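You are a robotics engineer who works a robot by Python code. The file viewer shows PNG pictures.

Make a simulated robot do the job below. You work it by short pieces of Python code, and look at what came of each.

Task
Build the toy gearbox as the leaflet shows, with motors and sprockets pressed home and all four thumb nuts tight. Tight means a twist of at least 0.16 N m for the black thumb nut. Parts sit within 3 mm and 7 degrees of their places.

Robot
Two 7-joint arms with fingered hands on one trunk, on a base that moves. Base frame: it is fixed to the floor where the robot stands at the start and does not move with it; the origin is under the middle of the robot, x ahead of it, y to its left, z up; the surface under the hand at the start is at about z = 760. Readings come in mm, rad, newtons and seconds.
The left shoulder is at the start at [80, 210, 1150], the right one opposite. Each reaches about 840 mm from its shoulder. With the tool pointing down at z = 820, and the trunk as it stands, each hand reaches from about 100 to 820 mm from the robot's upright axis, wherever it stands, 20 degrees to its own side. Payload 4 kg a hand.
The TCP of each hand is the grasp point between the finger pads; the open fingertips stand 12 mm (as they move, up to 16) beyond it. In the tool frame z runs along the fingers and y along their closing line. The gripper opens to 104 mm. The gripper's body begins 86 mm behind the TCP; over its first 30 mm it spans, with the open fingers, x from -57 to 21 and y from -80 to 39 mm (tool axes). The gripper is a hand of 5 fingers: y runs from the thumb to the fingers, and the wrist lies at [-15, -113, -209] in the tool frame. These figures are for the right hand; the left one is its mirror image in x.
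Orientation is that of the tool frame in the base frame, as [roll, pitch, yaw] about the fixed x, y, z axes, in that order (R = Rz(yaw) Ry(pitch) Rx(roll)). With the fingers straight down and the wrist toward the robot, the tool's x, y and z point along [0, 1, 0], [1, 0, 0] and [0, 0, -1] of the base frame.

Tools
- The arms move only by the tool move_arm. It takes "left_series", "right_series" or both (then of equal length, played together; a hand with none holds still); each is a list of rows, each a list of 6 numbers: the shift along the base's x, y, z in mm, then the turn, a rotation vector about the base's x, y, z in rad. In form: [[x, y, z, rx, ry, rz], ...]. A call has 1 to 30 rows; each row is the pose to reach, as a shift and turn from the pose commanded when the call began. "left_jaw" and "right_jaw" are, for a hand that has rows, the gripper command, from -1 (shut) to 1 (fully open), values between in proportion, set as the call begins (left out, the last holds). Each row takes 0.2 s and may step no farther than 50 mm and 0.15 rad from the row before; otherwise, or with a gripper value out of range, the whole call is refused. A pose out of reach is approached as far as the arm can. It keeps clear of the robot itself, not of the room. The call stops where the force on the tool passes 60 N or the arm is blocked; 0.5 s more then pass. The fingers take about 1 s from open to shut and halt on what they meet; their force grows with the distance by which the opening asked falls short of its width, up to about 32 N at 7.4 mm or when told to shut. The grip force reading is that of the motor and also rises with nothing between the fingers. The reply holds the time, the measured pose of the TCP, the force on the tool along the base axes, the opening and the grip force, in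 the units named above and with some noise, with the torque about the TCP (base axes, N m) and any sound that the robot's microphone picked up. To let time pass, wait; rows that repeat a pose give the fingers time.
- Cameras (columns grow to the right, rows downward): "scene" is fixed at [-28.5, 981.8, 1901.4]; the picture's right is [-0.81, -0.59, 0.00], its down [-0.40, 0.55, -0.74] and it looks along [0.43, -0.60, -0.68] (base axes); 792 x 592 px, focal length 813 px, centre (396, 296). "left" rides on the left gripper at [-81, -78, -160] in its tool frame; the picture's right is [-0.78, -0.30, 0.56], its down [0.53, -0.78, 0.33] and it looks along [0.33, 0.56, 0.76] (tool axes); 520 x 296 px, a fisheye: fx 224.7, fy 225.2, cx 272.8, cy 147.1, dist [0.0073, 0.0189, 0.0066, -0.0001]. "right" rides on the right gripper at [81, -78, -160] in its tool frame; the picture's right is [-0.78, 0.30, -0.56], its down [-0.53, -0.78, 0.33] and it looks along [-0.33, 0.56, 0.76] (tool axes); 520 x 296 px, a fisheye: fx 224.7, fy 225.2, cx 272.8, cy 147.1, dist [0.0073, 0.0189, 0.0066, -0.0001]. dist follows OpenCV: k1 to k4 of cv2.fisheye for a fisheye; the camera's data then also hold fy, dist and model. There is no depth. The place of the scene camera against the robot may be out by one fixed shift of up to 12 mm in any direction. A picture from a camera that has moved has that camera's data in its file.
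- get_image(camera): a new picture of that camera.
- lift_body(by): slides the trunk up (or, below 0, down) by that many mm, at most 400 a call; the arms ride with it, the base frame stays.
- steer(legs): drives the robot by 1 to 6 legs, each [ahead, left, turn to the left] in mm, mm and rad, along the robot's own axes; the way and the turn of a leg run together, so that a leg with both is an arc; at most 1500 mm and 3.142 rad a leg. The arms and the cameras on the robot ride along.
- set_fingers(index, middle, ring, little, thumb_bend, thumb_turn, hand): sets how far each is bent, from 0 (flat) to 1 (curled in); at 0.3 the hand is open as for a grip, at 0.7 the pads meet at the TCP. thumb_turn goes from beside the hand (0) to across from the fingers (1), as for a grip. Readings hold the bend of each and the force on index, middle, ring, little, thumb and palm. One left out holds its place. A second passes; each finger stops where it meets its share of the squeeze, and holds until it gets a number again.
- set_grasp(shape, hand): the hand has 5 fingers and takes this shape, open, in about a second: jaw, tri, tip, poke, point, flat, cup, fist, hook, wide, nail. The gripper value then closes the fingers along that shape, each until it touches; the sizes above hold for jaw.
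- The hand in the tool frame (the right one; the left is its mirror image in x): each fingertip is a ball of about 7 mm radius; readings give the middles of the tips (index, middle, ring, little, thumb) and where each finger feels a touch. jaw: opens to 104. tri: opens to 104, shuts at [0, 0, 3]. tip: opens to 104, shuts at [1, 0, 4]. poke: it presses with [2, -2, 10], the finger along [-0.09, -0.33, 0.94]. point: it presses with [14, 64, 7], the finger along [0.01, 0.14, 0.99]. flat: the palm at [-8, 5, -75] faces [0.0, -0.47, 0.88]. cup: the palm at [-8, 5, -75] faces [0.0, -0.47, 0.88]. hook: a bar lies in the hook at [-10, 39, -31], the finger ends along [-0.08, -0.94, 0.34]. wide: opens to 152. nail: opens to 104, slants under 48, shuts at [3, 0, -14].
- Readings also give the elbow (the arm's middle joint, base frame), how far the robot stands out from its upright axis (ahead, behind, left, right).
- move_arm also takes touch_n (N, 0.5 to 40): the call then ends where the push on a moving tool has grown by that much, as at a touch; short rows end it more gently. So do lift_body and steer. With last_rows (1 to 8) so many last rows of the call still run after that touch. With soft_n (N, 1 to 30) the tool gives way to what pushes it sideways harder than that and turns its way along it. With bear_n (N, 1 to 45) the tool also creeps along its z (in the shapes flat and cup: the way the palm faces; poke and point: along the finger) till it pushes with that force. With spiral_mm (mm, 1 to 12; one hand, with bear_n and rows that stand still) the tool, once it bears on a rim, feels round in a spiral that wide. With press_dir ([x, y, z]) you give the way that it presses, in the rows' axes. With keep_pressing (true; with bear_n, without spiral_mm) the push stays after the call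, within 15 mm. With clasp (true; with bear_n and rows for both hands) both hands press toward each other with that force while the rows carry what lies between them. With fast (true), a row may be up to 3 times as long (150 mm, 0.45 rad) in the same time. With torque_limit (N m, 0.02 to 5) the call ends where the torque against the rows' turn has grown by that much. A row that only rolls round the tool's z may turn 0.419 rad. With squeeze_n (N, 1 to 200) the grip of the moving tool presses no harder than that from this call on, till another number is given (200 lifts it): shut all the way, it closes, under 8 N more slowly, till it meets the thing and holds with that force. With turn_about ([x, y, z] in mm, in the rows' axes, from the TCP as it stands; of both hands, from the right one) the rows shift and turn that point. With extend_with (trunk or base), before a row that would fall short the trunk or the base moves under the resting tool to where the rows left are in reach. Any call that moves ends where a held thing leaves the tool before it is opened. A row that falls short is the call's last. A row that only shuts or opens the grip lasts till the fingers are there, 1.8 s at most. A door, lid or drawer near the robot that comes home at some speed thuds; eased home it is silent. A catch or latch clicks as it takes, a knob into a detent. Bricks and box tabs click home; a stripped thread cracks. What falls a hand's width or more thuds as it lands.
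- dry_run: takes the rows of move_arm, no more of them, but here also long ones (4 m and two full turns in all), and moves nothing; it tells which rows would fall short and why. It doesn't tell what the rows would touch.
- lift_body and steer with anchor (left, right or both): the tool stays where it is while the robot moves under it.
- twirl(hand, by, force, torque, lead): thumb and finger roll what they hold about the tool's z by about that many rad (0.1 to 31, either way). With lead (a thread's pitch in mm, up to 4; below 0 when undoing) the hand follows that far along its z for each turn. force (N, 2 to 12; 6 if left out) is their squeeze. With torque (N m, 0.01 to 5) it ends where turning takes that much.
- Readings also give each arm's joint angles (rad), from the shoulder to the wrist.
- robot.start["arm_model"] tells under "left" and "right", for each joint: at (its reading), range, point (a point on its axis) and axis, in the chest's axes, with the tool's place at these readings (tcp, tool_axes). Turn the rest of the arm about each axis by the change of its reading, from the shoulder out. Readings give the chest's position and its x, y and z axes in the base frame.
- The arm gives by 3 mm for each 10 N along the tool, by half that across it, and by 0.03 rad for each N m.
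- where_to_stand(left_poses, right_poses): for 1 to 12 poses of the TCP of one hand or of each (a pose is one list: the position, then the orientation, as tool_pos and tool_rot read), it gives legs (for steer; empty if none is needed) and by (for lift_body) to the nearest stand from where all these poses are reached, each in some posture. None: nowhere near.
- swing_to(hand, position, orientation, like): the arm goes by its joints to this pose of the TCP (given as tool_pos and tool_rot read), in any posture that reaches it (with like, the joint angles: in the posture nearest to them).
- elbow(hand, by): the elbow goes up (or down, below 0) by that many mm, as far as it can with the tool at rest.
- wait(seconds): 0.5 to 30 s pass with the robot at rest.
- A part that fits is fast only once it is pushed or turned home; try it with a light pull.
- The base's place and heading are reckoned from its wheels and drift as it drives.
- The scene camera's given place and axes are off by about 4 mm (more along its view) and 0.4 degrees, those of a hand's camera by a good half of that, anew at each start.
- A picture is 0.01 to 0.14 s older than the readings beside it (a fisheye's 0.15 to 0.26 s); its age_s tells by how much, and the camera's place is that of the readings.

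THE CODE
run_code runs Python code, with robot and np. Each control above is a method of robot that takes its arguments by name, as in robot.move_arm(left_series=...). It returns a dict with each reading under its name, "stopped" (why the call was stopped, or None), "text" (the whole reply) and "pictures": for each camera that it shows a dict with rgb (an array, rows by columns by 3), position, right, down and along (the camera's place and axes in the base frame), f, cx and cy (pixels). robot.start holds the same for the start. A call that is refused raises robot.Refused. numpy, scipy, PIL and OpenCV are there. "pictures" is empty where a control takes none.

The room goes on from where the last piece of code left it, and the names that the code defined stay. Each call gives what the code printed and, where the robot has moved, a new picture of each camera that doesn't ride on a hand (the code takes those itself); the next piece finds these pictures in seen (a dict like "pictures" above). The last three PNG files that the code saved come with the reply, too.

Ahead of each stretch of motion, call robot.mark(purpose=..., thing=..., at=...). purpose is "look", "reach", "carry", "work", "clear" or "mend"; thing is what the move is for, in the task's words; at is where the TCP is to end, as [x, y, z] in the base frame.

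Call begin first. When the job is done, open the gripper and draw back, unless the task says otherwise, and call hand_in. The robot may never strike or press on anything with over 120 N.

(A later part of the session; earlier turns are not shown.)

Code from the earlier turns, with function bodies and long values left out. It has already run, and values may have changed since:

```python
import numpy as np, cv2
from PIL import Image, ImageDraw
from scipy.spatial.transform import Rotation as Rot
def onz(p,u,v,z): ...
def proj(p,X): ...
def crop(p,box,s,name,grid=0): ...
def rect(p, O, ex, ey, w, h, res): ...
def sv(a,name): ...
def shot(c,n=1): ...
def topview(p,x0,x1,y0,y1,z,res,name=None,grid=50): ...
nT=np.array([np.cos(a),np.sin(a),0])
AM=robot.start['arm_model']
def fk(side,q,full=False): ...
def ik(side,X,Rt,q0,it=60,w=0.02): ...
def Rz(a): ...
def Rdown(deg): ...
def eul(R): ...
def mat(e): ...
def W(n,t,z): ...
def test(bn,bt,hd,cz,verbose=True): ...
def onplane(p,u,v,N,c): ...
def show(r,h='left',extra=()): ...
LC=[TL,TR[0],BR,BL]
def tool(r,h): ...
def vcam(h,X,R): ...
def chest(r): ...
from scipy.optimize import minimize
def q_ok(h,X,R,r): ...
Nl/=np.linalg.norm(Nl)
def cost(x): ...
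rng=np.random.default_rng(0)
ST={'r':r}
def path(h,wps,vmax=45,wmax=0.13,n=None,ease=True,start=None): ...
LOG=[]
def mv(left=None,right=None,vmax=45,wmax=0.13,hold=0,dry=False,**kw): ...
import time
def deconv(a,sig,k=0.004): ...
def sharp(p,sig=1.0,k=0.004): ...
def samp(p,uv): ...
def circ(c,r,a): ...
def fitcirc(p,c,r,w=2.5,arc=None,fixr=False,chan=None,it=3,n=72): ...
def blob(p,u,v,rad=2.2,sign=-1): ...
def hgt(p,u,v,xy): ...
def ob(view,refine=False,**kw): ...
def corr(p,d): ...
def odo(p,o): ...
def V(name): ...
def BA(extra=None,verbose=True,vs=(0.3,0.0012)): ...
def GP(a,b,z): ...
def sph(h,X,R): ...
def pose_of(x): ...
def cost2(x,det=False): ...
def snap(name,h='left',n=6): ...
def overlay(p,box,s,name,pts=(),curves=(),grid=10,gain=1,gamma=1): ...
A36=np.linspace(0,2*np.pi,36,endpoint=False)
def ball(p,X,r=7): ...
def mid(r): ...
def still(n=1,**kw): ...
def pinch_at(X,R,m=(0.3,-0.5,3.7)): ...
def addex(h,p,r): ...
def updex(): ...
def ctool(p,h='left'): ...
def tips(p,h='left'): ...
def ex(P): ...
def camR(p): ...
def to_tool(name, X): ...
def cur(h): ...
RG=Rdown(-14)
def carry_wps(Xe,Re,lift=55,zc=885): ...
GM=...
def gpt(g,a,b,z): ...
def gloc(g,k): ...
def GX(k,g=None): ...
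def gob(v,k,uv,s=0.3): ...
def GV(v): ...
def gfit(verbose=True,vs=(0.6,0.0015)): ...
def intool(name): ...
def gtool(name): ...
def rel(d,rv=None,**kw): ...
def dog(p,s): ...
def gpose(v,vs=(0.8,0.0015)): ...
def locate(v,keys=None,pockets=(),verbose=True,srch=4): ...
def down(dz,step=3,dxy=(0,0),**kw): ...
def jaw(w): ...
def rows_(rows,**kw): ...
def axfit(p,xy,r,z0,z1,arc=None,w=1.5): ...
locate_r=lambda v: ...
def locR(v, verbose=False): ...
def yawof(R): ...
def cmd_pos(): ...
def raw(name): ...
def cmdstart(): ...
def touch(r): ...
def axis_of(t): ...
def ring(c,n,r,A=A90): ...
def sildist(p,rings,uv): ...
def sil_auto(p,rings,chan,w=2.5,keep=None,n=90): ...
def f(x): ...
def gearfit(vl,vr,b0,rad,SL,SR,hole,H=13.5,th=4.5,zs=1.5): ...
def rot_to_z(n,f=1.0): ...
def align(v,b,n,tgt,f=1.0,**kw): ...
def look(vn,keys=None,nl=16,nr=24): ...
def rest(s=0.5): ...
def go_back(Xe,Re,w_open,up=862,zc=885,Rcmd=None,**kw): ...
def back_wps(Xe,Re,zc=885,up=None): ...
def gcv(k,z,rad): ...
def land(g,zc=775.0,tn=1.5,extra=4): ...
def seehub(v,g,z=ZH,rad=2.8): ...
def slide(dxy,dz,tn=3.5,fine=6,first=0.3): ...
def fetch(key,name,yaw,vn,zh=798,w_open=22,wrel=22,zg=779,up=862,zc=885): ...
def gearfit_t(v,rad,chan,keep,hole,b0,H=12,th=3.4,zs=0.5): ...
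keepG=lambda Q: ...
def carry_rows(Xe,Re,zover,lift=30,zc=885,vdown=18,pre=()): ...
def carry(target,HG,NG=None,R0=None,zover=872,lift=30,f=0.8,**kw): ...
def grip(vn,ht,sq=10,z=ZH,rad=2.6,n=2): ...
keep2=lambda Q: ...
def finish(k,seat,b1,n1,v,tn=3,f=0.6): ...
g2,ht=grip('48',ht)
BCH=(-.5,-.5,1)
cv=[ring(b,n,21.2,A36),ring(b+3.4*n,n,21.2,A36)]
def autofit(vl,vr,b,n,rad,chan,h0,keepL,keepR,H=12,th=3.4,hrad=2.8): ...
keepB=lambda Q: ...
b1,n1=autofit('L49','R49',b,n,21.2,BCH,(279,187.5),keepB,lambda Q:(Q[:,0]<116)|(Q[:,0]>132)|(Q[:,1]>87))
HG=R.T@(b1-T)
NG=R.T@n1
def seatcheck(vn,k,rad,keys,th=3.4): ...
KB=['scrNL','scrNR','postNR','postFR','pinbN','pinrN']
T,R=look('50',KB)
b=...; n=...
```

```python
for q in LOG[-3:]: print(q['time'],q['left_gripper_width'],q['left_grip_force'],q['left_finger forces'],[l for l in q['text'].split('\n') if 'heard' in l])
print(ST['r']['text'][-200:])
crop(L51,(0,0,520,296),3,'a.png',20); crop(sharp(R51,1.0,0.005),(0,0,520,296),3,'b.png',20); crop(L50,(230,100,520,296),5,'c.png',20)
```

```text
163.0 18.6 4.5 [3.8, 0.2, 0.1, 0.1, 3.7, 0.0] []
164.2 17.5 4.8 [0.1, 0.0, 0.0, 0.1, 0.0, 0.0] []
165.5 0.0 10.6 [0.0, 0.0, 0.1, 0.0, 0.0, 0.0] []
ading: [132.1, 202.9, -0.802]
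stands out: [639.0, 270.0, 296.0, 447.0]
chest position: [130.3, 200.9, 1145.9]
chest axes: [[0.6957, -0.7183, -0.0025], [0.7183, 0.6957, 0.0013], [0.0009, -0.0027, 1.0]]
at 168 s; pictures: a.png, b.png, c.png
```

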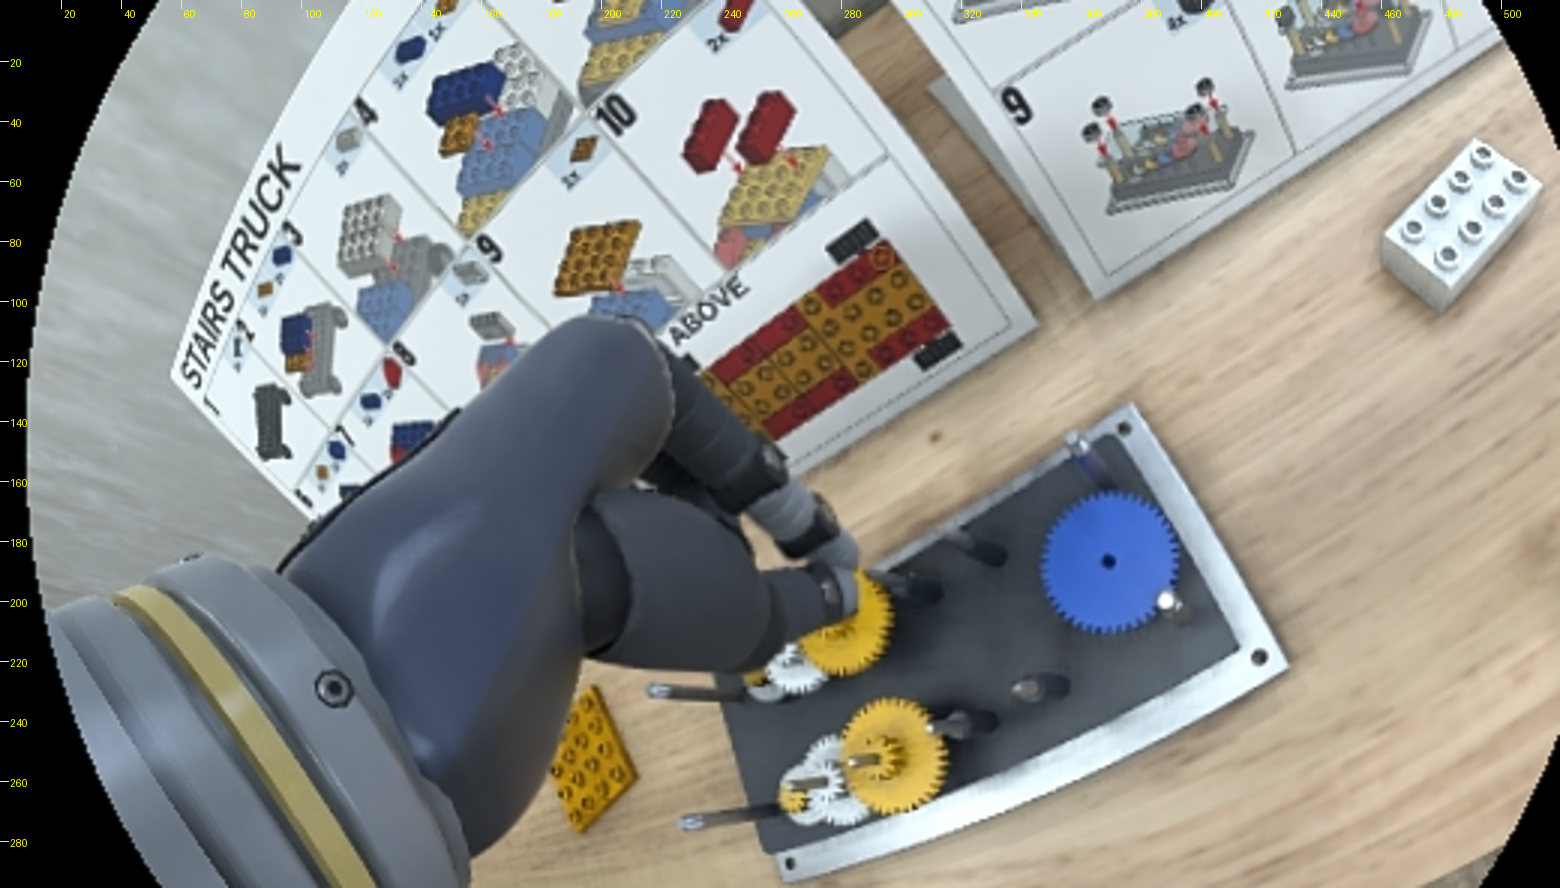

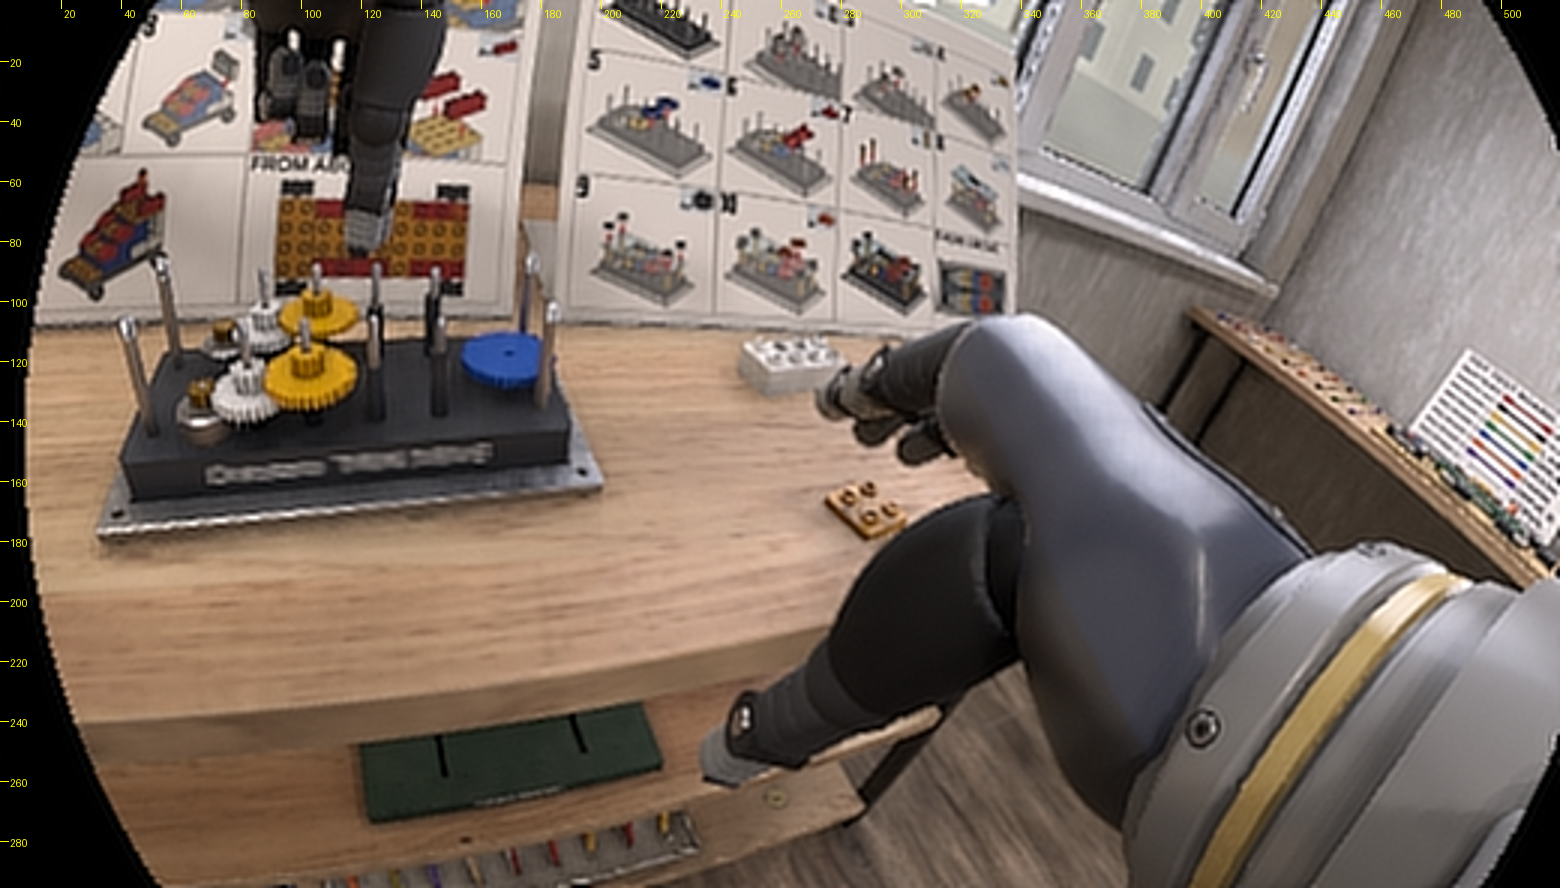

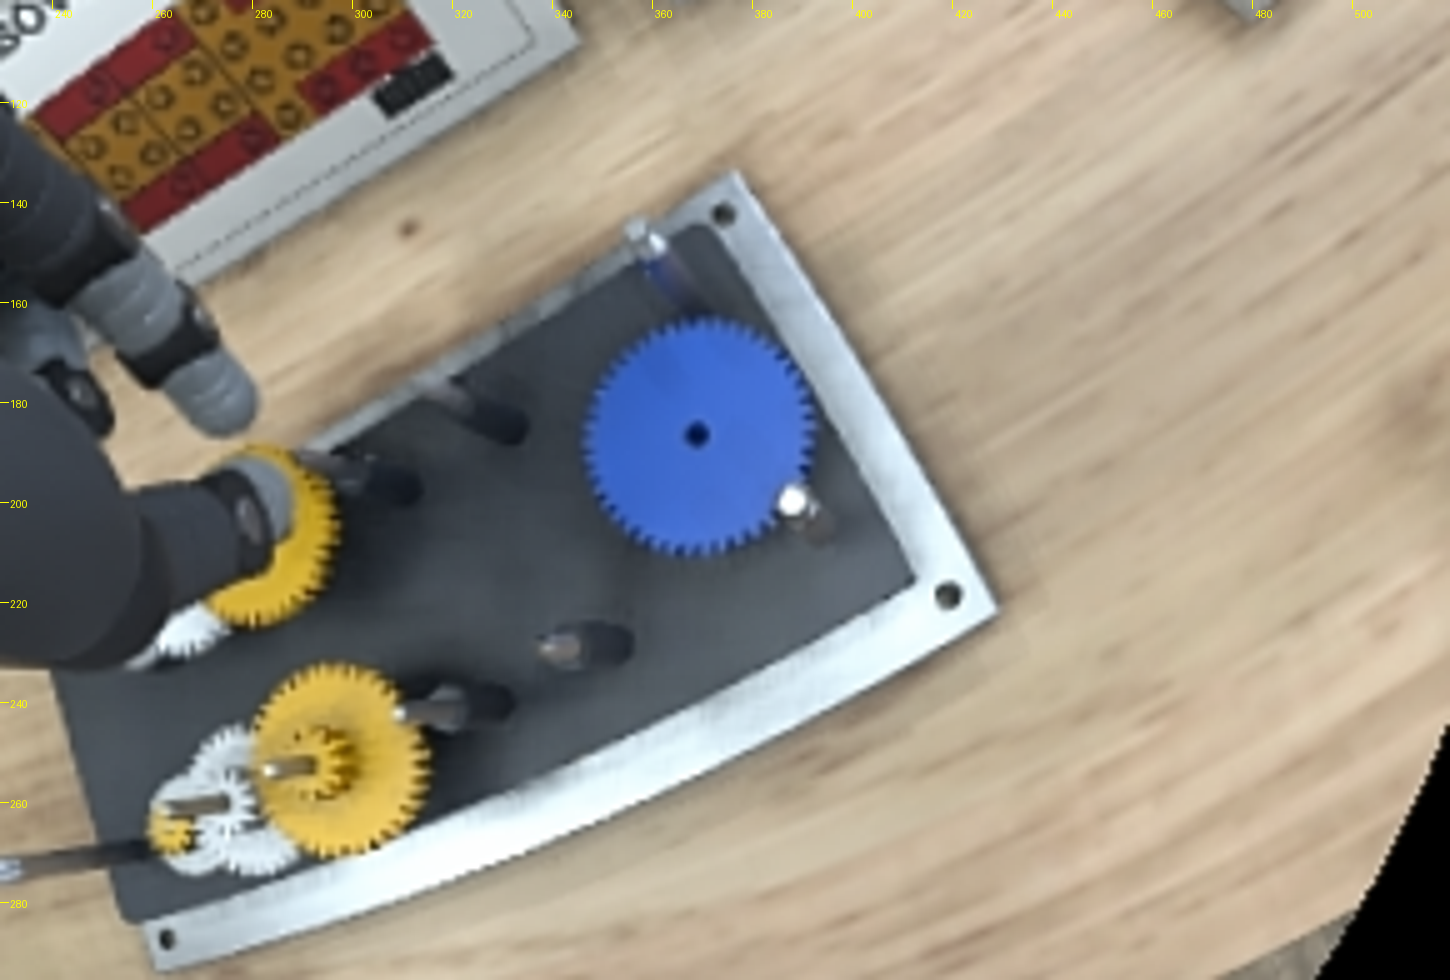

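```python
p=GV('L51'); uv=blob(p,369.3,187,2.8); GB=onz(p,*uv,GM['zb']+12)
c,rr,e=fitcirc(p,GB-[0,0,0.5],21,chan=BCH); print(GB,c,rr,e)
aG=Rz(np.radians(GM['yaw']))@[1,0,0]; bG=Rz(np.radians(GM['yaw']))@[0,1,0]; G0=np.array([GM['x'],GM['y'],0])
print('a,b',(GB-G0)@aG,(GB-G0)@bG)
q=sharp(GV('R51'),1.0,0.004)
overlay(q,(140,95,200,145),15,'a.png',curves=[circ(GB,21.2,A36),circ(GB-[0,0,3.4],21.2,A36)],grid=5,gamma=0.8)
def caps(h,y0):
    C=[((0,-y0,3),(0,-y0-8,-18),8.5),((0,-y0-8,-18),(3,-y0-18,-50),10.5),((3,-y0-18,-50),(10,-35,-90),17),
       ((0,y0,4),(0,y0+7,-12),7.5),((0,y0+7,-12),(-2,y0+17,-35),8.5),((-2,y0+17,-35),(-5,28,-75),11),
       ((9,-3,-50),(9,12,-33),8),((9,12,-33),(9,35,-40),8),((25,-6,-58),(25,8,-41),8),((25,8,-41),(25,33,-46),8),((37,-8,-63),(39,6,-49),8),((39,6,-49),(41,28,-54),8),
       ((5,5,-95),(32,0,-100),28),((15,-30,-120),(15,-70,-155),42),((15,-70,-155),(15,-113,-209),58),((-81,-78,-160),(-30,-85,-170),24)]
    P=[];Rr=[]
    for a_,b_,r_ in C:
        for t in np.linspace(0,1,7): P.append(np.array(a_)*(1-t)+np.array(b_)*t); Rr.append(r_)
    P=np.array(P,float)
    if h=='right': P[:,0]*=-1
    return P,np.array(Rr,float)
OBST=[(GX(k)[:2],2.6,GM['zpost']) for k in('postFR','postNR','postFL','postNL')]+[(GX('pin'+c+s)[:2],3.6,GM['zpin']) for c in 'wybr' for s in 'FN']
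def clear(h,X,R,y0,ob_=None):
    P,Rr=caps(h,y0); P=X+P@R.T; best=1e9
    for xy,r_,zt in (ob_ or OBST):
        dh=np.maximum(np.linalg.norm(P[:,:2]-xy,axis=1)-r_,0); dz=np.maximum(P[:,2]-zt,0); best=min(best,(np.hypot(dh,dz)-Rr).min())
    return best
def Rtilt(yaw,tilt): return Rdown(yaw)@Rot.from_euler('y',tilt,degrees=True).as_matrix()
GC=GB-[0,0,1.7]
for h in('right',):
    for yaw in list(range(-150,-55,10))+list(range(36,125,10)):
        row=[]
        for tilt in(-35,-25,-15,0,15,25,35):
            R=Rtilt(yaw,tilt); X=GC-R@np.array([0,0,3.6]); row.append(round(min(clear(h,X,R,y) for y in(27,34)),1))
        print(h,yaw,row)
```

```text
[ 408.96536566 -367.82424967  801.12357528] [ 409.03313859 -367.81343434  800.62357528] 21.460729283774032 0.10454276451872602
a,b 0.33137838106289147 -72.52984700491773
right -150 [np.float64(-1.7), np.float64(-1.8), np.float64(-2.0), np.float64(-8.0), np.float64(-10.5), np.float64(-10.5), np.float64(-8.9)]
right -140 [np.float64(-5.4), np.float64(-6.1), np.float64(-8.5), np.float64(-10.5), np.float64(-8.5), np.float64(-6.1), np.float64(-5.4)]
right -130 [np.float64(-8.9), np.float64(-10.5), np.float64(-10.5), np.float64(-6.8), np.float64(-8.0), np.float64(-3.6), np.float64(-2.9)]
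right -120 [np.float64(-10.5), np.float64(-10.5), np.float64(-7.7), np.float64(-2.3), np.float64(-7.5), np.float64(-7.1), np.float64(-8.8)]
right -110 [np.float64(-10.3), np.float64(-6.7), np.float64(-0.9), np.float64(-3.3), np.float64(-4.7), np.float64(-8.0), np.float64(-9.8)]
right -100 [np.float64(-6.2), np.float64(-0.7), np.float64(6.0), np.float64(-4.1), np.float64(-3.8), np.float64(-8.0), np.float64(-9.4)]
right -90 [np.float64(-4.8), np.float64(2.7), np.float64(5.2), np.float64(-3.9), np.float64(-8.5), np.float64(-10.5), np.float64(-10.5)]
right -80 [np.float64(-7.5), np.float64(-0.8), np.float64(-0.1), np.float64(-5.4), np.float64(-10.5), np.float64(-10.5), np.float64(-10.5)]
right -70 [np.float64(-8.0), np.float64(-5.1), np.float64(-6.3), np.float64(-10.5), np.float64(-10.5), np.float64(-7.3), np.float64(-6.3)]
right -60 [np.float64(-8.1), np.float64(-10.1), np.float64(-10.5), np.float64(-9.0), np.float64(-3.4), np.float64(-2.7), np.float64(-2.6)]
right 36 [np.float64(-6.9), np.float64(-8.4), np.float64(-8.5), np.float64(-8.5), np.float64(-5.1), np.float64(-8.0), np.float64(-6.1)]
right 46 [np.float64(-2.6), np.float64(-2.8), np.float64(-3.7), np.float64(-7.7), np.float64(-8.5), np.float64(-8.5), np.float64(-7.5)]
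right 56 [np.float64(0.2), np.float64(1.8), np.float64(1.8), np.float64(-0.6), np.float64(-8.0), np.float64(-9.6), np.float64(-8.5)]
right 66 [np.float64(-3.6), np.float64(2.1), np.float64(7.4), np.float64(2.3), np.float64(-3.5), np.float64(-7.1), np.float64(-8.5)]
right 76 [np.float64(-6.4), np.float64(-4.1), np.float64(1.7), np.float64(5.6), np.float64(-4.1), np.float64(-8.0), np.float64(-5.9)]
right 86 [np.float64(-8.5), np.float64(-8.0), np.float64(-4.7), np.float64(3.9), np.float64(-1.8), np.float64(-7.1), np.float64(-8.0)]
right 96 [np.float64(-8.5), np.float64(-8.5), np.float64(-9.5), np.float64(-2.9), np.float64(-4.3), np.float64(-3.2), np.float64(-7.4)]
right 106 [np.float64(-8.2), np.float64(-8.5), np.float64(-8.5), np.float64(-8.5), np.float64(-5.3), np.float64(-7.5), np.float64(-3.9)]
right 116 [np.float64(-3.5), np.float64(-4.0), np.float64(-5.8), np.float64(-8.5), np.float64(-8.5), np.float64(-8.0), np.float64(-6.0)]
at 168 s; pictures: a.png
```

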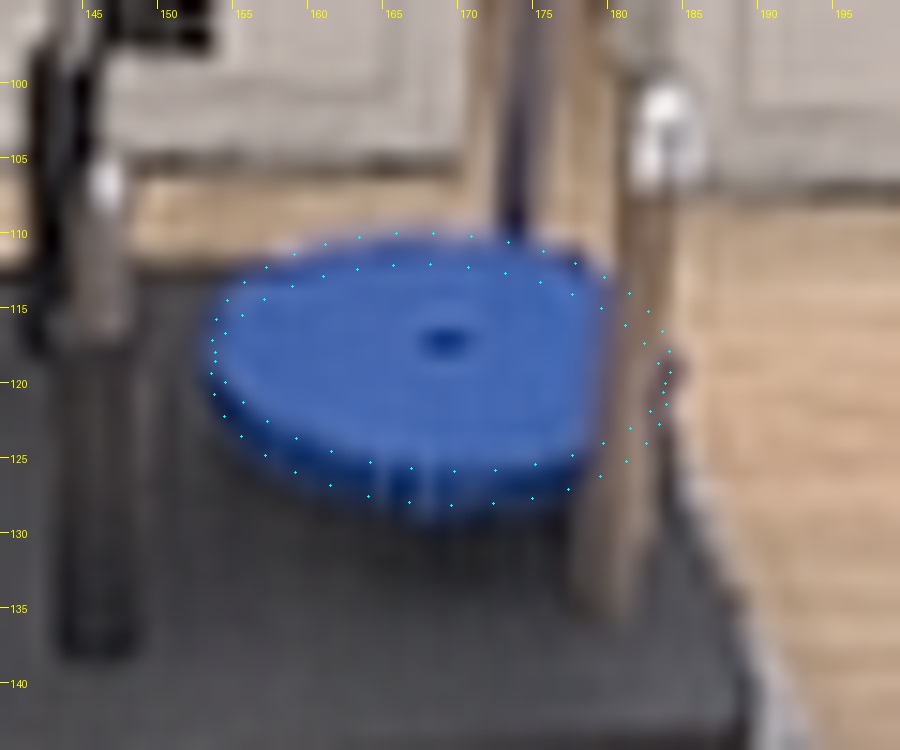

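```python
r=ST['r']
def arm_eval(h,X,R,q0=None):
    C,Rc=chest(ST['r']); q,e,pts=ik(h,Rc.T@(X-C),Rc.T@R,ST['r'][f'{h}_joint angles'] if q0 is None else q0)
    rg=np.array(AM[h]['range']); mg=np.minimum(q-rg[:,0],rg[:,1]-q).min()
    return q,e,mg,C+pts@Rc.T
def follow(h,poses,q0=None,n=8):
    X0,R0=poses[0]; q=q0; worst=(0,9)
    for X1,R1 in poses[1:]:
        rv=Rot.from_matrix(R1@R0.T).as_rotvec()
        for t in np.linspace(0,1,n+1)[1:]:
            q,e,mg,pts=arm_eval(h,X0+(X1-X0)*t,Rot.from_rotvec(rv*t).as_matrix()@R0,q); worst=(max(worst[0],e),min(worst[1],mg))
        X0,R0=X1,R1
    return q,worst,pts
XR0,RR0=tool(r,'right')
for yaw,tilt in((-96,-16),(68,-12)):
    R=Rtilt(yaw,tilt); X=GC-R@np.array([0,0,3.6])
    q,w,pts=follow('right',[(XR0,RR0),(X+[0,0,90],R),(X,R)]); print(yaw,tilt,round(min(clear('right',X,R,y) for y in(27,34)),1),q.round(2),np.round(w,2),'elbow',pts[3].round(),'wrist',pts[5].round())
    print(mv(right=[(XR0+[10,20,80],RR0),(X+[0,0,90],R),(X,R)],dry=True)['text'][:400])
```

```text
-96 -16 7.2 [-0.37  0.86  0.23  0.9  -0.86 -1.6   0.89] [0.29 0.24] elbow [229. -87. 935.] wrist [ 465. -259. 1008.]
right hand would fall short: row 8, 9, 10, 11, 12, 13, 14, 15 (row 8: the arm would meet the other arm; short by 17.0 mm and 0.122 rad; the last pose is in reach with the trunk moved by -150.0 mm; with extend_with the robot looks for a place from which the rows are in reach)
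right fingertips at the last pose, as now bent (base frame): [[409.0, -427.0, 800.0], [392.0, -426.0, 804.0], [377.0, -424.0
68 -12 8.6 [ 0.19  1.07 -0.03  0.52  0.67 -1.79 -2.15] [0.23 0.04] elbow [ 171. -214.  985.] wrist [ 339. -462. 1011.]
every row is in reach
right fingertips at the last pose, as now bent (base frame): [[425.0, -312.0, 800.0], [441.0, -318.0, 803.0], [455.0, -324.0, 810.0], [464.0, -329.0, 832.0], [386.0, -423.0, 803.0]]
at 168 s; pictures: scene
```

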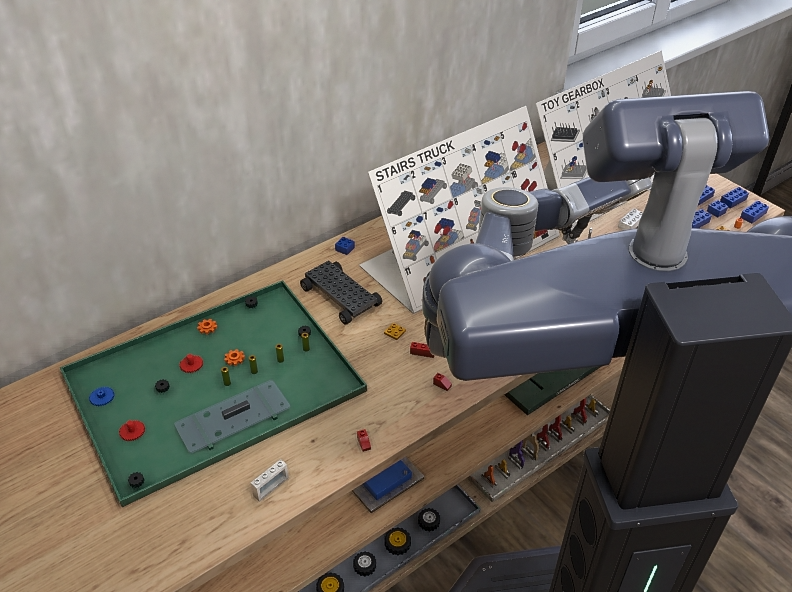

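```python
RP=Rtilt(68,-12); XP=GC-RP@np.array([0,0,3.6]); nR=RP.T@np.array([0,0,-1.])
qRp,_,_=follow('right',[(XR0,RR0),(XP+[0,0,90],RP)]); XL0,RL0=cur('left')
def segd(p0,p1,q0,q1):
    P=p0+np.linspace(0,1,7)[:,None]*(p1-p0); Q=q0+np.linspace(0,1,7)[:,None]*(q1-q0); return np.linalg.norm(P[:,None]-Q[None],axis=2).min()
def hposes(x):
    H=W(x[0],x[1],x[2]); RR=Rot.from_rotvec(x[3:6]/200).as_matrix()@Rot.from_rotvec(np.radians(90)*aG).as_matrix()@RP
    u=RR@nR; zl=-u; yr=RR[:,1]; yl=np.cross(yr,zl); yl/=np.linalg.norm(yl); yl*=np.sign(yl@aG); yl=Rot.from_rotvec(zl*x[6]/200).apply(yl)
    RL=np.c_[np.cross(yl,zl),yl,zl]
    return H,(H-RR@[0,0,3.6],RR),(H-RL@[0,0,3.6],RL)
def hcost(x,det=False):
    H,(XR,RR),(XL,RL)=hposes(x)
    qR,eR,mR,pR=arm_eval('right',XR,RR,qRp); qL,eL,mL,pL=arm_eval('left',XL,RL)
    A,ra=caps('right',28); A=XR+A@RR.T; B_,rb=caps('left',34); B_=XL+B_@RL.T
    hh=(np.linalg.norm(A[:,None]-B_[None],axis=2)-ra[:,None]-rb[None]); big=hh[(ra>12)][:,(rb>12)].min()
    P=np.vstack([A,B_,pR[3],pL[3]]); rr=np.r_[ra,rb,62,62]
    tb=np.where(P@nT+rr>340,P[:,2]-rr-760,300).min(); lf=((P-LC[3])@Nl-rr)[P[:,2]<1090].min()
    gb=np.where((np.abs((P-G0)@aG)<50+rr)&(np.abs((P-G0)@bG)<100+rr),P[:,2]-rr-842,300).min()
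    ang=np.linalg.norm(Rot.from_matrix(RR@RP.T).as_rotvec())**2+np.linalg.norm(Rot.from_matrix(RL@RG.T).as_rotvec())**2
    c=eR+eL+300*max(0,.3-mR)+300*max(0,.3-mL)+max(0,55-tb)+max(0,60-lf)+max(0,30-gb)+max(0,50-big)+max(0,470-x[0])*.5+0.1*(x[2]-880)+10*ang+max(0,abs(x[6])-40)+0.02*abs(x[1]+20)
    if det: return dict(c=round(c),x=x.round(),e=(round(eR,1),round(eL,1)),m=(round(mR,2),round(mL,2)),tb=round(tb),lf=round(lf),gb=round(gb),hh=round(hh.min()),big=round(big),u=(RR@nR).round(2),qR=qR.round(2),qL=qL.round(2),eR=pR[3].round(),eL=pL[3].round())
    return c
t0=time.time(); res=[]
for k in range(4):
    x0=np.r_[480,-20,940,rng.normal(0,40,3),0]
    o=minimize(hcost,x0,method='Nelder-Mead',options=dict(maxfev=260,initial_simplex=np.vstack([x0,x0+50*np.eye(7)]))); res.append((o.fun,o.x))
    if time.time()-t0>80: break
res.sort(key=lambda t:t[0])
for f,x in res: print(hcost(x,True))
```

```text
{'c': 60, 'x': array([471., -22., 950., -43.,  30., -81., -38.]), 'e': (np.float64(0.1), np.float64(0.0)), 'm': (np.float64(0.31), np.float64(0.63)), 'tb': 84, 'lf': 139, 'gb': 62, 'hh': 24, 'big': 93, 'u': array([ 0.58,  0.77, -0.26]), 'qR': array([-0.3 ,  0.42,  0.61,  1.28,  1.69, -1.69, -1.34]), 'qL': array([ 1.18,  0.69, -1.93,  1.8 ,  0.43,  0.04,  2.23]), 'eR': array([133., -43., 865.]), 'eL': array([509., 381., 919.])}
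{'c': 60, 'x': array([470., -20., 944., -29.,  76., -54.,   6.]), 'e': (np.float64(0.0), np.float64(0.2)), 'm': (np.float64(0.3), np.float64(0.37)), 'tb': 58, 'lf': 140, 'gb': 30, 'hh': 26, 'big': 89, 'u': array([ 0.44,  0.86, -0.27]), 'qR': array([-0.21,  0.46,  0.5 ,  1.25,  1.61, -1.71, -1.08]), 'qL': array([ 1.42,  0.44, -2.07,  1.87, -0.18, -0.11,  2.63]), 'eR': array([136., -58., 869.]), 'eL': array([436., 386., 880.])}
{'c': 61, 'x': array([484., -17., 958., -29.,  64., -54.,  24.]), 'e': (np.float64(0.0), np.float64(0.0)), 'm': (np.float64(0.3), np.float64(0.38)), 'tb': 56, 'lf': 136, 'gb': 31, 'hh': 24, 'big': 87, 'u': array([ 0.45,  0.86, -0.25]), 'qR': array([-0.25,  0.51,  0.54,  1.21,  1.62, -1.7 , -1.12]), 'qL': array([ 1.4 ,  0.43, -2.  ,  1.85, -0.29, -0.05,  2.62]), 'eR': array([149., -61., 875.]), 'eL': array([434., 381., 878.])}
{'c': 123, 'x': array([478., -34., 984., -97.,  77.,  -6.,  40.]), 'e': (np.float64(0.1), np.float64(0.0)), 'm': (np.float64(0.11), np.float64(0.34)), 'tb': 62, 'lf': 158, 'gb': 116, 'hh': 22, 'big': 85, 'u': array([ 0.16,  0.83, -0.53]), 'qR': array([ 0.05,  0.79,  0.1 ,  1.06,  1.58, -1.89, -1.06]), 'qL': array([ 1.16, -0.62, -1.15,  1.68, -1.12,  0.55,  2.66]), 'eR': array([ 165., -148.,  920.]), 'eL': array([157., 245., 907.])}
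at 168 s; pictures: none, as the robot has not moved
```

```python
H,(XRh,RRh),(XLh,RLh)=hposes(res[0][1]); uH=RRh@nR
robot.mark(purpose='mend',thing='fallen blue gear: pick it with the right hand to turn it over',at=XP.round().tolist())
ST['r']=robot.set_grasp(shape='tip',hand='right'); show(ST['r'],'right',extra=('fingertips',))
def slerp(A,B,f): return Rot.from_rotvec(f*Rot.from_matrix(B@A.T).as_rotvec()).as_matrix()@A
XLp=XLh+70*uH+[0,0,15]
wl=[(XL0+[0,5,35],RL0),(W(490,-80,925),slerp(RL0,RLh,0.3)),(XLp,RLh)]
wr=[(XR0+[20,-5,55],slerp(RR0,RP,0.25)),(XP+[-45,-15,85],slerp(RR0,RP,0.8)),(XP+[0,0,65],RP)]
def sweep(wl,wr,yl=30,yr=35):
    N=max(len(path('left',wl)),len(path('right',wr))); out=[]
    rl,rr_=path('left',wl,n=N),path('right',wr,n=N); (Xl,Rl),(Xr,Rr)=cur('left'),cur('right')
    for a_,b_ in zip(rl,rr_):
        L=(Xl+a_[:3],Rot.from_rotvec(a_[3:]).as_matrix()@Rl); Rg=(Xr+b_[:3],Rot.from_rotvec(b_[3:]).as_matrix()@Rr)
        A,ra=caps('right',yr); A=Rg[0]+A@Rg[1].T; B_,rb=caps('left',yl); B_=L[0]+B_@L[1].T
        P=np.vstack([A,B_]); rr=np.r_[ra,rb]
        out.append([(np.linalg.norm(A[:,None]-B_[None],axis=2)-ra[:,None]-rb[None]).min(),clear('left',*L,yl),clear('right',*Rg,yr),(P[:,2]-rr-760).min(),((P-LC[3])@Nl-rr)[P[:,2]<1090].min()])
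    print(N,'min hand-hand, L-pins, R-pins, table, leaflet',np.min(out,0).round())
sweep(wl,wr); print(mv(left=wl,right=wr,dry=True)['text'])
```

```text
stopped: None t 168.7
  tool_pos [236.6, -379.7, 828.2];  tool_rot [2.671, -0.371, 0.765];  force [0.6, -0.8, -1.4];  wrist_torque [-0.01, 0.01, -0.02];  gripper_width 103.6;  grip_force 0.0;  finger forces [0.1, 0.0, 0.0, 0.0, 0.0, 0.0];  elbow [48.8, 0.4, 845.5];  fingertips [[0.8, 57.9, 2.6], [-8.8, -3.1, -45.6], [-25.4, -7.0, -50.9], [-37.5, -9.7, -56.3], [0.7, -59.2, 2.3]];
18 min hand-hand, L-pins, R-pins, table, leaflet [139.  34.  26.  52.  97.]
every row is in reach
left fingertips at the last pose, as now bent (base frame): [[489.0, -104.0, 947.0], [511.0, -55.0, 925.0], [507.0, -46.0, 910.0], [505.0, -41.0, 899.0], [481.0, -97.0, 945.0]]
right fingertips at the last pose, as now bent (base frame): [[430.0, -315.0, 868.0], [405.0, -372.0, 917.0], [417.0, -380.0, 928.0], [426.0, -384.0, 937.0], [386.0, -424.0, 867.0]]
at 171 s; pictures: scene
```

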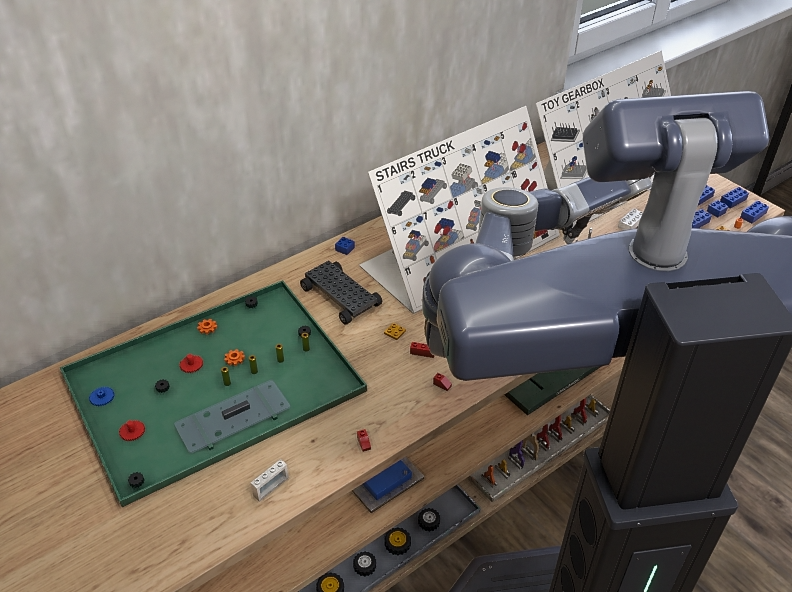

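```python
import inspect, types
g=globals()
names=[k for k,v in g.items() if isinstance(v,types.FunctionType)]
print(names)
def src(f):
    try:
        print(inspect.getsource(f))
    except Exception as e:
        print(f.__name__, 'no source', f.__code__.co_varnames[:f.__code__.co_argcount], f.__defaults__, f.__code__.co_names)
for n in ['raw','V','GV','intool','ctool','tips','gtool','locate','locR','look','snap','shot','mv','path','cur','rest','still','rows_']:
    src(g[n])
```

```text
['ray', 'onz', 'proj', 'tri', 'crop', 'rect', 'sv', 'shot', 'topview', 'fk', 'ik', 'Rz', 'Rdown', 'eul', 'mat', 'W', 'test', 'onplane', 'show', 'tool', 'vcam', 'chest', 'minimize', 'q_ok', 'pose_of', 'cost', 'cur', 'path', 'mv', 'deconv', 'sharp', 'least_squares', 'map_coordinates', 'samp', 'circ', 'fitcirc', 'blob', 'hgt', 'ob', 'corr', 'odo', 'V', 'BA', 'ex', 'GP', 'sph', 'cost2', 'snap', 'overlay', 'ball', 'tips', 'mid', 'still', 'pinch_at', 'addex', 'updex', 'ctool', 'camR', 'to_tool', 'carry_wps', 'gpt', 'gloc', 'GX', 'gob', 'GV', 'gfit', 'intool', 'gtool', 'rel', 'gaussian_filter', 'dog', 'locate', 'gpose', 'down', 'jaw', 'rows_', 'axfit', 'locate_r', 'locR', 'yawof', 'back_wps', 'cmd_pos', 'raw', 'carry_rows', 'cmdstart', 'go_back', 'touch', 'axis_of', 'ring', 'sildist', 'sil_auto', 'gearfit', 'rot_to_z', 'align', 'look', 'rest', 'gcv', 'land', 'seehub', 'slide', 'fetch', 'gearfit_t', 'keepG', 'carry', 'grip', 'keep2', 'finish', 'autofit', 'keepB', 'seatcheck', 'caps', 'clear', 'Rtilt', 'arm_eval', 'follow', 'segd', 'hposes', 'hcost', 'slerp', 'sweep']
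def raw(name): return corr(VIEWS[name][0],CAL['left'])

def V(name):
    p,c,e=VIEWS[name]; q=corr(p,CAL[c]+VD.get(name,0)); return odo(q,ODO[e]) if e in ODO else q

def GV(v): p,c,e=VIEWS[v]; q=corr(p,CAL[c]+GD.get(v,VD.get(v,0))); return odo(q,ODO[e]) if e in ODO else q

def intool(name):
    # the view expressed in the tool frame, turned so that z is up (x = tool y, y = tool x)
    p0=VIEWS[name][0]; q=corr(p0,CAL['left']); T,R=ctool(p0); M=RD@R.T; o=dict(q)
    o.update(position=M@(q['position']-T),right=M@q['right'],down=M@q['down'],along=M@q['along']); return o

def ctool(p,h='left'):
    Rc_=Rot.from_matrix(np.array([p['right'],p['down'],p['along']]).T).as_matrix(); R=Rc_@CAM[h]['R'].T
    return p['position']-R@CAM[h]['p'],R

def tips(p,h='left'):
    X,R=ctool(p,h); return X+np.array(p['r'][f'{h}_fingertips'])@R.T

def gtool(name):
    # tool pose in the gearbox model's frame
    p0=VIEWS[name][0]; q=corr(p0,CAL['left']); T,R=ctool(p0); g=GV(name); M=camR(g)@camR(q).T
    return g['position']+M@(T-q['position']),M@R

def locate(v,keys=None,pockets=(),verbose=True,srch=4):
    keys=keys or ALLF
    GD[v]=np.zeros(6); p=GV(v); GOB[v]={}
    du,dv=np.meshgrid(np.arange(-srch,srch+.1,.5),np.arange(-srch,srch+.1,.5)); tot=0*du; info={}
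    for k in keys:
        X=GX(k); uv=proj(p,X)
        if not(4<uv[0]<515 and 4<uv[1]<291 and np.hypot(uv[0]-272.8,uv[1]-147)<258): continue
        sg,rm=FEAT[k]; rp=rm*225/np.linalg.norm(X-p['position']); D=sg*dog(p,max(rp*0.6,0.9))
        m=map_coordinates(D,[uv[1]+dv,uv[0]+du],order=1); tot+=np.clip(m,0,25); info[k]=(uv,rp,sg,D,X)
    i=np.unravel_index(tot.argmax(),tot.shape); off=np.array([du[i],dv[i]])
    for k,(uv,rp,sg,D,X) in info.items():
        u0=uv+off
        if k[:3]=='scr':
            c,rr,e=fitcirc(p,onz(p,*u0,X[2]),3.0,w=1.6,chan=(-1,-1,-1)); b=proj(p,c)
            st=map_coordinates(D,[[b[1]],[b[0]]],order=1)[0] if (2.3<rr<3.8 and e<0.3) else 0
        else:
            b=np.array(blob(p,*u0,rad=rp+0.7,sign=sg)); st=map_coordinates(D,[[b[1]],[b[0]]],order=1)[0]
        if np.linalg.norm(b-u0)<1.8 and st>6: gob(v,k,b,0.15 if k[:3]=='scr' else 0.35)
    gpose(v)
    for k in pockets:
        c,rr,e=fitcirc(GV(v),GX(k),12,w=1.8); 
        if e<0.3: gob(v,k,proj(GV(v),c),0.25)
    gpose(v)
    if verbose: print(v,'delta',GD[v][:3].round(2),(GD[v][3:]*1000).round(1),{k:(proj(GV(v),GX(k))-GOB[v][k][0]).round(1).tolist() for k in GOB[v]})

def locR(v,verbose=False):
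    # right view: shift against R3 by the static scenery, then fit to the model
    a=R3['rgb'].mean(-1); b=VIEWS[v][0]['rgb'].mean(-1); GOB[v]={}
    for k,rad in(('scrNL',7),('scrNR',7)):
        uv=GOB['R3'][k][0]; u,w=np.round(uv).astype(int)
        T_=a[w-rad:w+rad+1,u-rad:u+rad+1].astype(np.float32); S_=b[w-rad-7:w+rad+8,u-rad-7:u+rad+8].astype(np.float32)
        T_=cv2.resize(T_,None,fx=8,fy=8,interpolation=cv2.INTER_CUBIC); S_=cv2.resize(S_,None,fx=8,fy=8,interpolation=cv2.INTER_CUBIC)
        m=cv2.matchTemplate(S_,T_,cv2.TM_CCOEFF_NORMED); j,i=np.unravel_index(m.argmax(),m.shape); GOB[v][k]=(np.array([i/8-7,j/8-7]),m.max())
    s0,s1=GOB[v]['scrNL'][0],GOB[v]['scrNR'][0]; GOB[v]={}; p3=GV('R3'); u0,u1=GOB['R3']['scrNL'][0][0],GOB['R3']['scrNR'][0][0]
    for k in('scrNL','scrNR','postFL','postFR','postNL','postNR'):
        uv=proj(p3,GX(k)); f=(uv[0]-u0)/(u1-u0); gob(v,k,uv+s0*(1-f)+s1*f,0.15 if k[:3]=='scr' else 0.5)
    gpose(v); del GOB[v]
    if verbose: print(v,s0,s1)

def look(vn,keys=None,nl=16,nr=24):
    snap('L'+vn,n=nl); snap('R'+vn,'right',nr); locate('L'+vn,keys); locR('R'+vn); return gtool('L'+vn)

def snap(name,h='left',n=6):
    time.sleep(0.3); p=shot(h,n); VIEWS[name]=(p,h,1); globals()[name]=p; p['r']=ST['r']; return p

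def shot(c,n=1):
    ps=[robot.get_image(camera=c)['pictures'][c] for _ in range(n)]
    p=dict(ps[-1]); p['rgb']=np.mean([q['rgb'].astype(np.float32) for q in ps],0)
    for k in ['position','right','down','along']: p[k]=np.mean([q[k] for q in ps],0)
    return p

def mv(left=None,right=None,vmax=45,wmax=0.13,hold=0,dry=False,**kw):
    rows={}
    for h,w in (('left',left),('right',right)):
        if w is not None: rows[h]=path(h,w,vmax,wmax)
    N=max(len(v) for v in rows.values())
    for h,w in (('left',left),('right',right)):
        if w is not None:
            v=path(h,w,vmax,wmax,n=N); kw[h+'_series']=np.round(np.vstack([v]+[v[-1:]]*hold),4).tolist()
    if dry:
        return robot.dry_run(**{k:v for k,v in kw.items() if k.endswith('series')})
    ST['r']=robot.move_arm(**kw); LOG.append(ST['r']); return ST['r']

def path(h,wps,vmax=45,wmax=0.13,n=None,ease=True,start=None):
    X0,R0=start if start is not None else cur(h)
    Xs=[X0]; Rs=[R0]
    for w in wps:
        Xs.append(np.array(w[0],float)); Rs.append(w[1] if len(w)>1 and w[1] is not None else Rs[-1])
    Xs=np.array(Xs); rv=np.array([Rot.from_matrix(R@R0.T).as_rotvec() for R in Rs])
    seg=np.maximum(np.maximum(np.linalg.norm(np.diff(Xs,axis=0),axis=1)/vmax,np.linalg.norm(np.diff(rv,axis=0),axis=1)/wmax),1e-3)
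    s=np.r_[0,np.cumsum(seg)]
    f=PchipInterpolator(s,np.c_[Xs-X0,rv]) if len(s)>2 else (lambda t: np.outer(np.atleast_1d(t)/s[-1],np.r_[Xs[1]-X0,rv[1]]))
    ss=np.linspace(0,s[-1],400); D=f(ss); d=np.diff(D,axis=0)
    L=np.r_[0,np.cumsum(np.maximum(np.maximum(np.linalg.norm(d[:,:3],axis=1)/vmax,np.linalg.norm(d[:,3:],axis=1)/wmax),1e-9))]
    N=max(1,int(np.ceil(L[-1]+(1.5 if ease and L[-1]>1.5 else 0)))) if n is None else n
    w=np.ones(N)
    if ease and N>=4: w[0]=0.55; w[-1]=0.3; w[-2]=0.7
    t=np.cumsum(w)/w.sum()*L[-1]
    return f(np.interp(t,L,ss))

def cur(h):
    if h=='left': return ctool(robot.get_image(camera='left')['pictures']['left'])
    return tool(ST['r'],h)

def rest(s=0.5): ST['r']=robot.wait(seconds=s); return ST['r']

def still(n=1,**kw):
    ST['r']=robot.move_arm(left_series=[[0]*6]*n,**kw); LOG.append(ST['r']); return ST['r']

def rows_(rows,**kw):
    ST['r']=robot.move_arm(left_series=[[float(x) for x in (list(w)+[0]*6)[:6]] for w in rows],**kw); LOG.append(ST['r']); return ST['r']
at 171 s; pictures: none, as the robot has not moved
```

```python
np.set_printoptions(precision=3,suppress=True,linewidth=160)
for n in ['CAL','CAM','XP','RP','XRh','RRh','H','uH','nR','XLh','RLh','XLp','XR0','RR0','GB','GC','PM','wl','wr','PTS','GM','ALLF','FEAT','KB','RD','ODO']:
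    print(n, g.get(n))
print(ST['r']['text'])
```

```text
CAL {'left': array([ 1.265,  1.184,  4.11 , -0.001,  0.002, -0.002]), 'right': array([ 2.488, -0.   , -0.926, -0.005,  0.001,  0.003]), 'scene': array([ 4.218, -2.923, -1.08 ,  0.001,  0.005,  0.   ])}
CAM {'left': {'p': array([ -80.182,  -78.193, -158.577]), 'R': array([[-0.776,  0.535,  0.334],
       [-0.296, -0.777,  0.556],
       [ 0.557,  0.332,  0.761]]), 'i': {'f': 224.7, 'fy': 225.2, 'cx': 272.8, 'cy': 147.1, 'dist': array([ 0.007,  0.019,  0.007, -0.   ]), 'model': 'fisheye'}}, 'right': {'p': array([  80.672,  -78.733, -159.51 ]), 'R': array([[-0.777, -0.534, -0.333],
       [ 0.296, -0.777,  0.555],
       [-0.556,  0.333,  0.762]]), 'i': {'f': 224.7, 'fy': 225.2, 'cx': 272.8, 'cy': 147.1, 'dist': array([ 0.007,  0.019,  0.007, -0.   ]), 'model': 'fisheye'}}}
XP [ 408.271 -367.544  802.945]
RP [[-0.907  0.375  0.193]
 [ 0.366  0.927 -0.078]
 [-0.208  0.    -0.978]]
XRh [ 442.568 -157.422  950.67 ]
RRh [[-0.62   0.299  0.726]
 [ 0.775  0.09   0.625]
 [ 0.122  0.95  -0.287]]
H [ 445.179 -155.171  949.635]
uH [ 0.581  0.773 -0.256]
nR [0.208 0.    0.978]
XLh [ 447.27  -152.389  948.714]
RLh [[-0.436  0.687 -0.581]
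 [ 0.03  -0.634 -0.773]
 [-0.899 -0.355  0.256]]
XLp [487.925 -98.292 945.804]
XR0 [ 236.7 -379.8  828.1]
RR0 [[ 0.672  0.499  0.547]
 [ 0.645 -0.757 -0.103]
 [ 0.363  0.423 -0.831]]
GB [ 408.965 -367.824  801.124]
GC [ 408.965 -367.824  799.424]
PM [ 0.  -0.9  3.6]
wl [(array([ 449.737, -307.775,  888.687]), array([[ 0.242,  0.97 , -0.003],
       [ 0.97 , -0.242,  0.018],
       [ 0.016, -0.007, -1.   ]])), (array([ 447.1  , -215.873,  925.   ]), array([[ 0.167,  0.935, -0.313],
       [ 0.865, -0.291, -0.408],
       [-0.473, -0.202, -0.858]])), (array([487.925, -98.292, 945.804]), array([[-0.436,  0.687, -0.581],
       [ 0.03 , -0.634, -0.773],
       [-0.899, -0.355,  0.256]]))]
wr [(array([ 256.7, -384.8,  883.1]), array([[ 0.31 ,  0.818,  0.484],
       [ 0.938, -0.345, -0.018],
       [ 0.153,  0.459, -0.875]])), (array([ 363.271, -382.544,  887.945]), array([[-0.68 ,  0.686,  0.259],
       [ 0.708,  0.706, -0.014],
       [-0.193,  0.174, -0.966]])), (array([ 408.271, -367.544,  867.945]), array([[-0.907,  0.375,  0.193],
       [ 0.366,  0.927, -0.078],
       [-0.208,  0.   , -0.978]]))]
PTS {'sp1': array([740.001, 191.421, 803.725]), 'sp2': array([762.19 , 243.054, 803.261]), 'sp3': array([781.86 , 293.053, 803.472]), 'sp4': array([801.902, 345.746, 803.644]), 'nutA': array([768.34 , 163.281, 778.341]), 'nutB': array([911.022, 162.352, 778.416]), 'nutC': array([888.295, 424.025, 778.218]), 'blueA': array([944.937, 411.192, 777.021]), 'yelB': array([894.454, 216.031, 777.067]), 'yelA': array([648.856, 229.554, 776.925]), 'cvFR': array([727.296, 310.325, 774.261]), 'cvNR': array([680.834, 328.846, 774.237]), 'cvFL': array([789.254, 466.406, 774.272]), 'cvNL': array([742.927, 484.772, 774.235]), 'scrFL': array([ 495.727, -212.573,  768.473]), 'scrNL': array([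 403.723, -190.001,  768.502]), 'cvbF': array([773.15 , 425.507, 774.115]), 'cvbN': array([728.622, 444.574, 774.283]), 'cvs1': array([743.817, 352.238, 774.375]), 'cvs2': array([752.635, 374.617, 774.361]), 'cvs3': array([762.575, 399.631, 774.303]), 'knot2': array([ 511.855, -350.463,  760.085]), 'knot1': array([590.375, 350.969, 760.175]), 'whiteA': array([825.706, 151.147, 776.801]), 'whiteB': array([826.35 , 393.317, 777.036]), 'motorA': array([950.374, 306.032, 801.247]), 'sprA': array([834.152, 292.465, 775.987]), 'sprB': array([937.251, 263.074, 775.998]), 'redA': array([891.728, 350.351, 788.074]), 'postFL': array([ 470.714, -223.144,  839.328]), 'postNL': array([ 422.189, -211.614,  839.082]), 'pocF': array([ 464.288, -247.093,  788.679]), 'pocN': array([ 415.479, -235.273,  788.7  ]), 'scrFR': array([ 448.579, -406.831,  768.48 ]), 'postFR': array([ 430.209, -384.977,  839.075]), 'blueB': array([964.386, 502.498, 776.979]), 'motorB': array([919.37 , 543.109, 800.951])}
GM {'x': np.float64(425.96260089917683), 'y': np.float64(-297.3133816221551), 'yaw': np.float64(-13.814831547425358), 'h': np.float64(24.95961167837724), 'bp': np.float64(83.61706865939847), 'bm': np.float64(58.872557767806406), 'bw': np.float64(38.71140882537622), 'by': np.float64(14.864870331941509), 'bb': np.float64(-11.96804336292497), 'br': np.float64(-38.82411923067281), 'zs': np.float64(769.1900415070306), 'zb': np.float64(789.123575276132), 'zpin': np.float64(834.7031395270437), 'zred': np.float64(832.790670186979), 'zpost': np.float64(840.1282195747003), 'sa': np.float64(47.266595843249384), 'sb': np.float64(99.57019115539293), 'so': np.float64(0.1332324665350967)}
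ALLF ['scrNL', 'scrNR', 'postNR', 'postFR', 'postNL', 'pinyN', 'pinbN', 'pinrN', 'pinrF']
FEAT {'scrNL': (-1, 2.6), 'scrNR': (-1, 2.6), 'scrFR': (-1, 2.6), 'scrFL': (-1, 2.6), 'postNR': (1, 1.8), 'postFR': (1, 1.8), 'postNL': (1, 1.8), 'postFL': (1, 1.8), 'pinyN': (1, 1.2), 'pinbN': (1, 1.2), 'pinrN': (1, 1.2), 'pinwN': (1, 1.2), 'pinrF': (1, 1.2), 'pinbF': (1, 1.2), 'pinyF': (1, 1.2), 'pinwF': (1, 1.2)}
KB ['scrNL', 'scrNR', 'postNR', 'postFR', 'pinbN', 'pinrN']
RD [[ 0.  1.  0.]
 [ 1.  0.  0.]
 [ 0.  0. -1.]]
ODO {0: array([-0.981, -0.5  ,  0.004])}
time: 168.7
left_tool_pos: [450.5, -312.8, 854.7]
left_tool_rot: [-3.134, -0.017, 1.326]
left_force: [-0.1, -0.1, -0.1]
left_wrist_torque: [0.0, -0.01, 0.0]
left_gripper_width: 0.0
left_grip_force: 9.9
left_shape: tip
left_bend: [0.69, 0.99, 1.0, 1.0, 0.7, 1.0]
left_finger forces: [0.0, 0.0, 0.0, 0.0, 0.0, 0.0]
left_fingertips: [[-0.8, 3.7, 4.0], [8.8, -2.9, -56.4], [24.8, -6.1, -63.1], [36.6, -7.3, -68.2], [2.2, -5.6, 3.3]]
left_joint angles: [-0.497, 1.419, -1.552, 0.517, 0.836, -1.485, 1.639]
left_elbow: [435.5, 11.5, 1100.6]
right_tool_pos: [236.6, -379.7, 828.2]
right_tool_rot: [2.671, -0.371, 0.765]
right_force: [0.6, -0.8, -1.4]
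right_wrist_torque: [-0.01, 0.01, -0.02]
right_gripper_width: 103.6
right_grip_force: 0.0
right_shape: tip
right_bend: [0.3, 0.92, 0.93, 0.92, 0.3, 0.97]
right_finger forces: [0.1, 0.0, 0.0, 0.0, 0.0, 0.0]
right_fingertips: [[0.8, 57.9, 2.6], [-8.8, -3.1, -45.6], [-25.4, -7.0, -50.9], [-37.5, -9.7, -56.3], [0.7, -59.2, 2.3]]
right_joint angles: [0.11, 0.084, 0.628, 1.796, 0.871, -1.145, -0.585]
right_elbow: [48.8, 0.4, 845.5]
trunk travel left (down, up): [-521.0, 319.0]
robot x, y, heading: [132.1, 202.9, -0.802]
stands out: [639.0, 270.0, 296.0, 447.0]
chest position: [130.3, 201.0, 1145.9]
chest axes: [[0.6957, -0.7183, -0.0025], [0.7183, 0.6957, 0.0012], [0.0008, -0.0027, 1.0]]
at 171 s; pictures: none, as the robot has not moved
```

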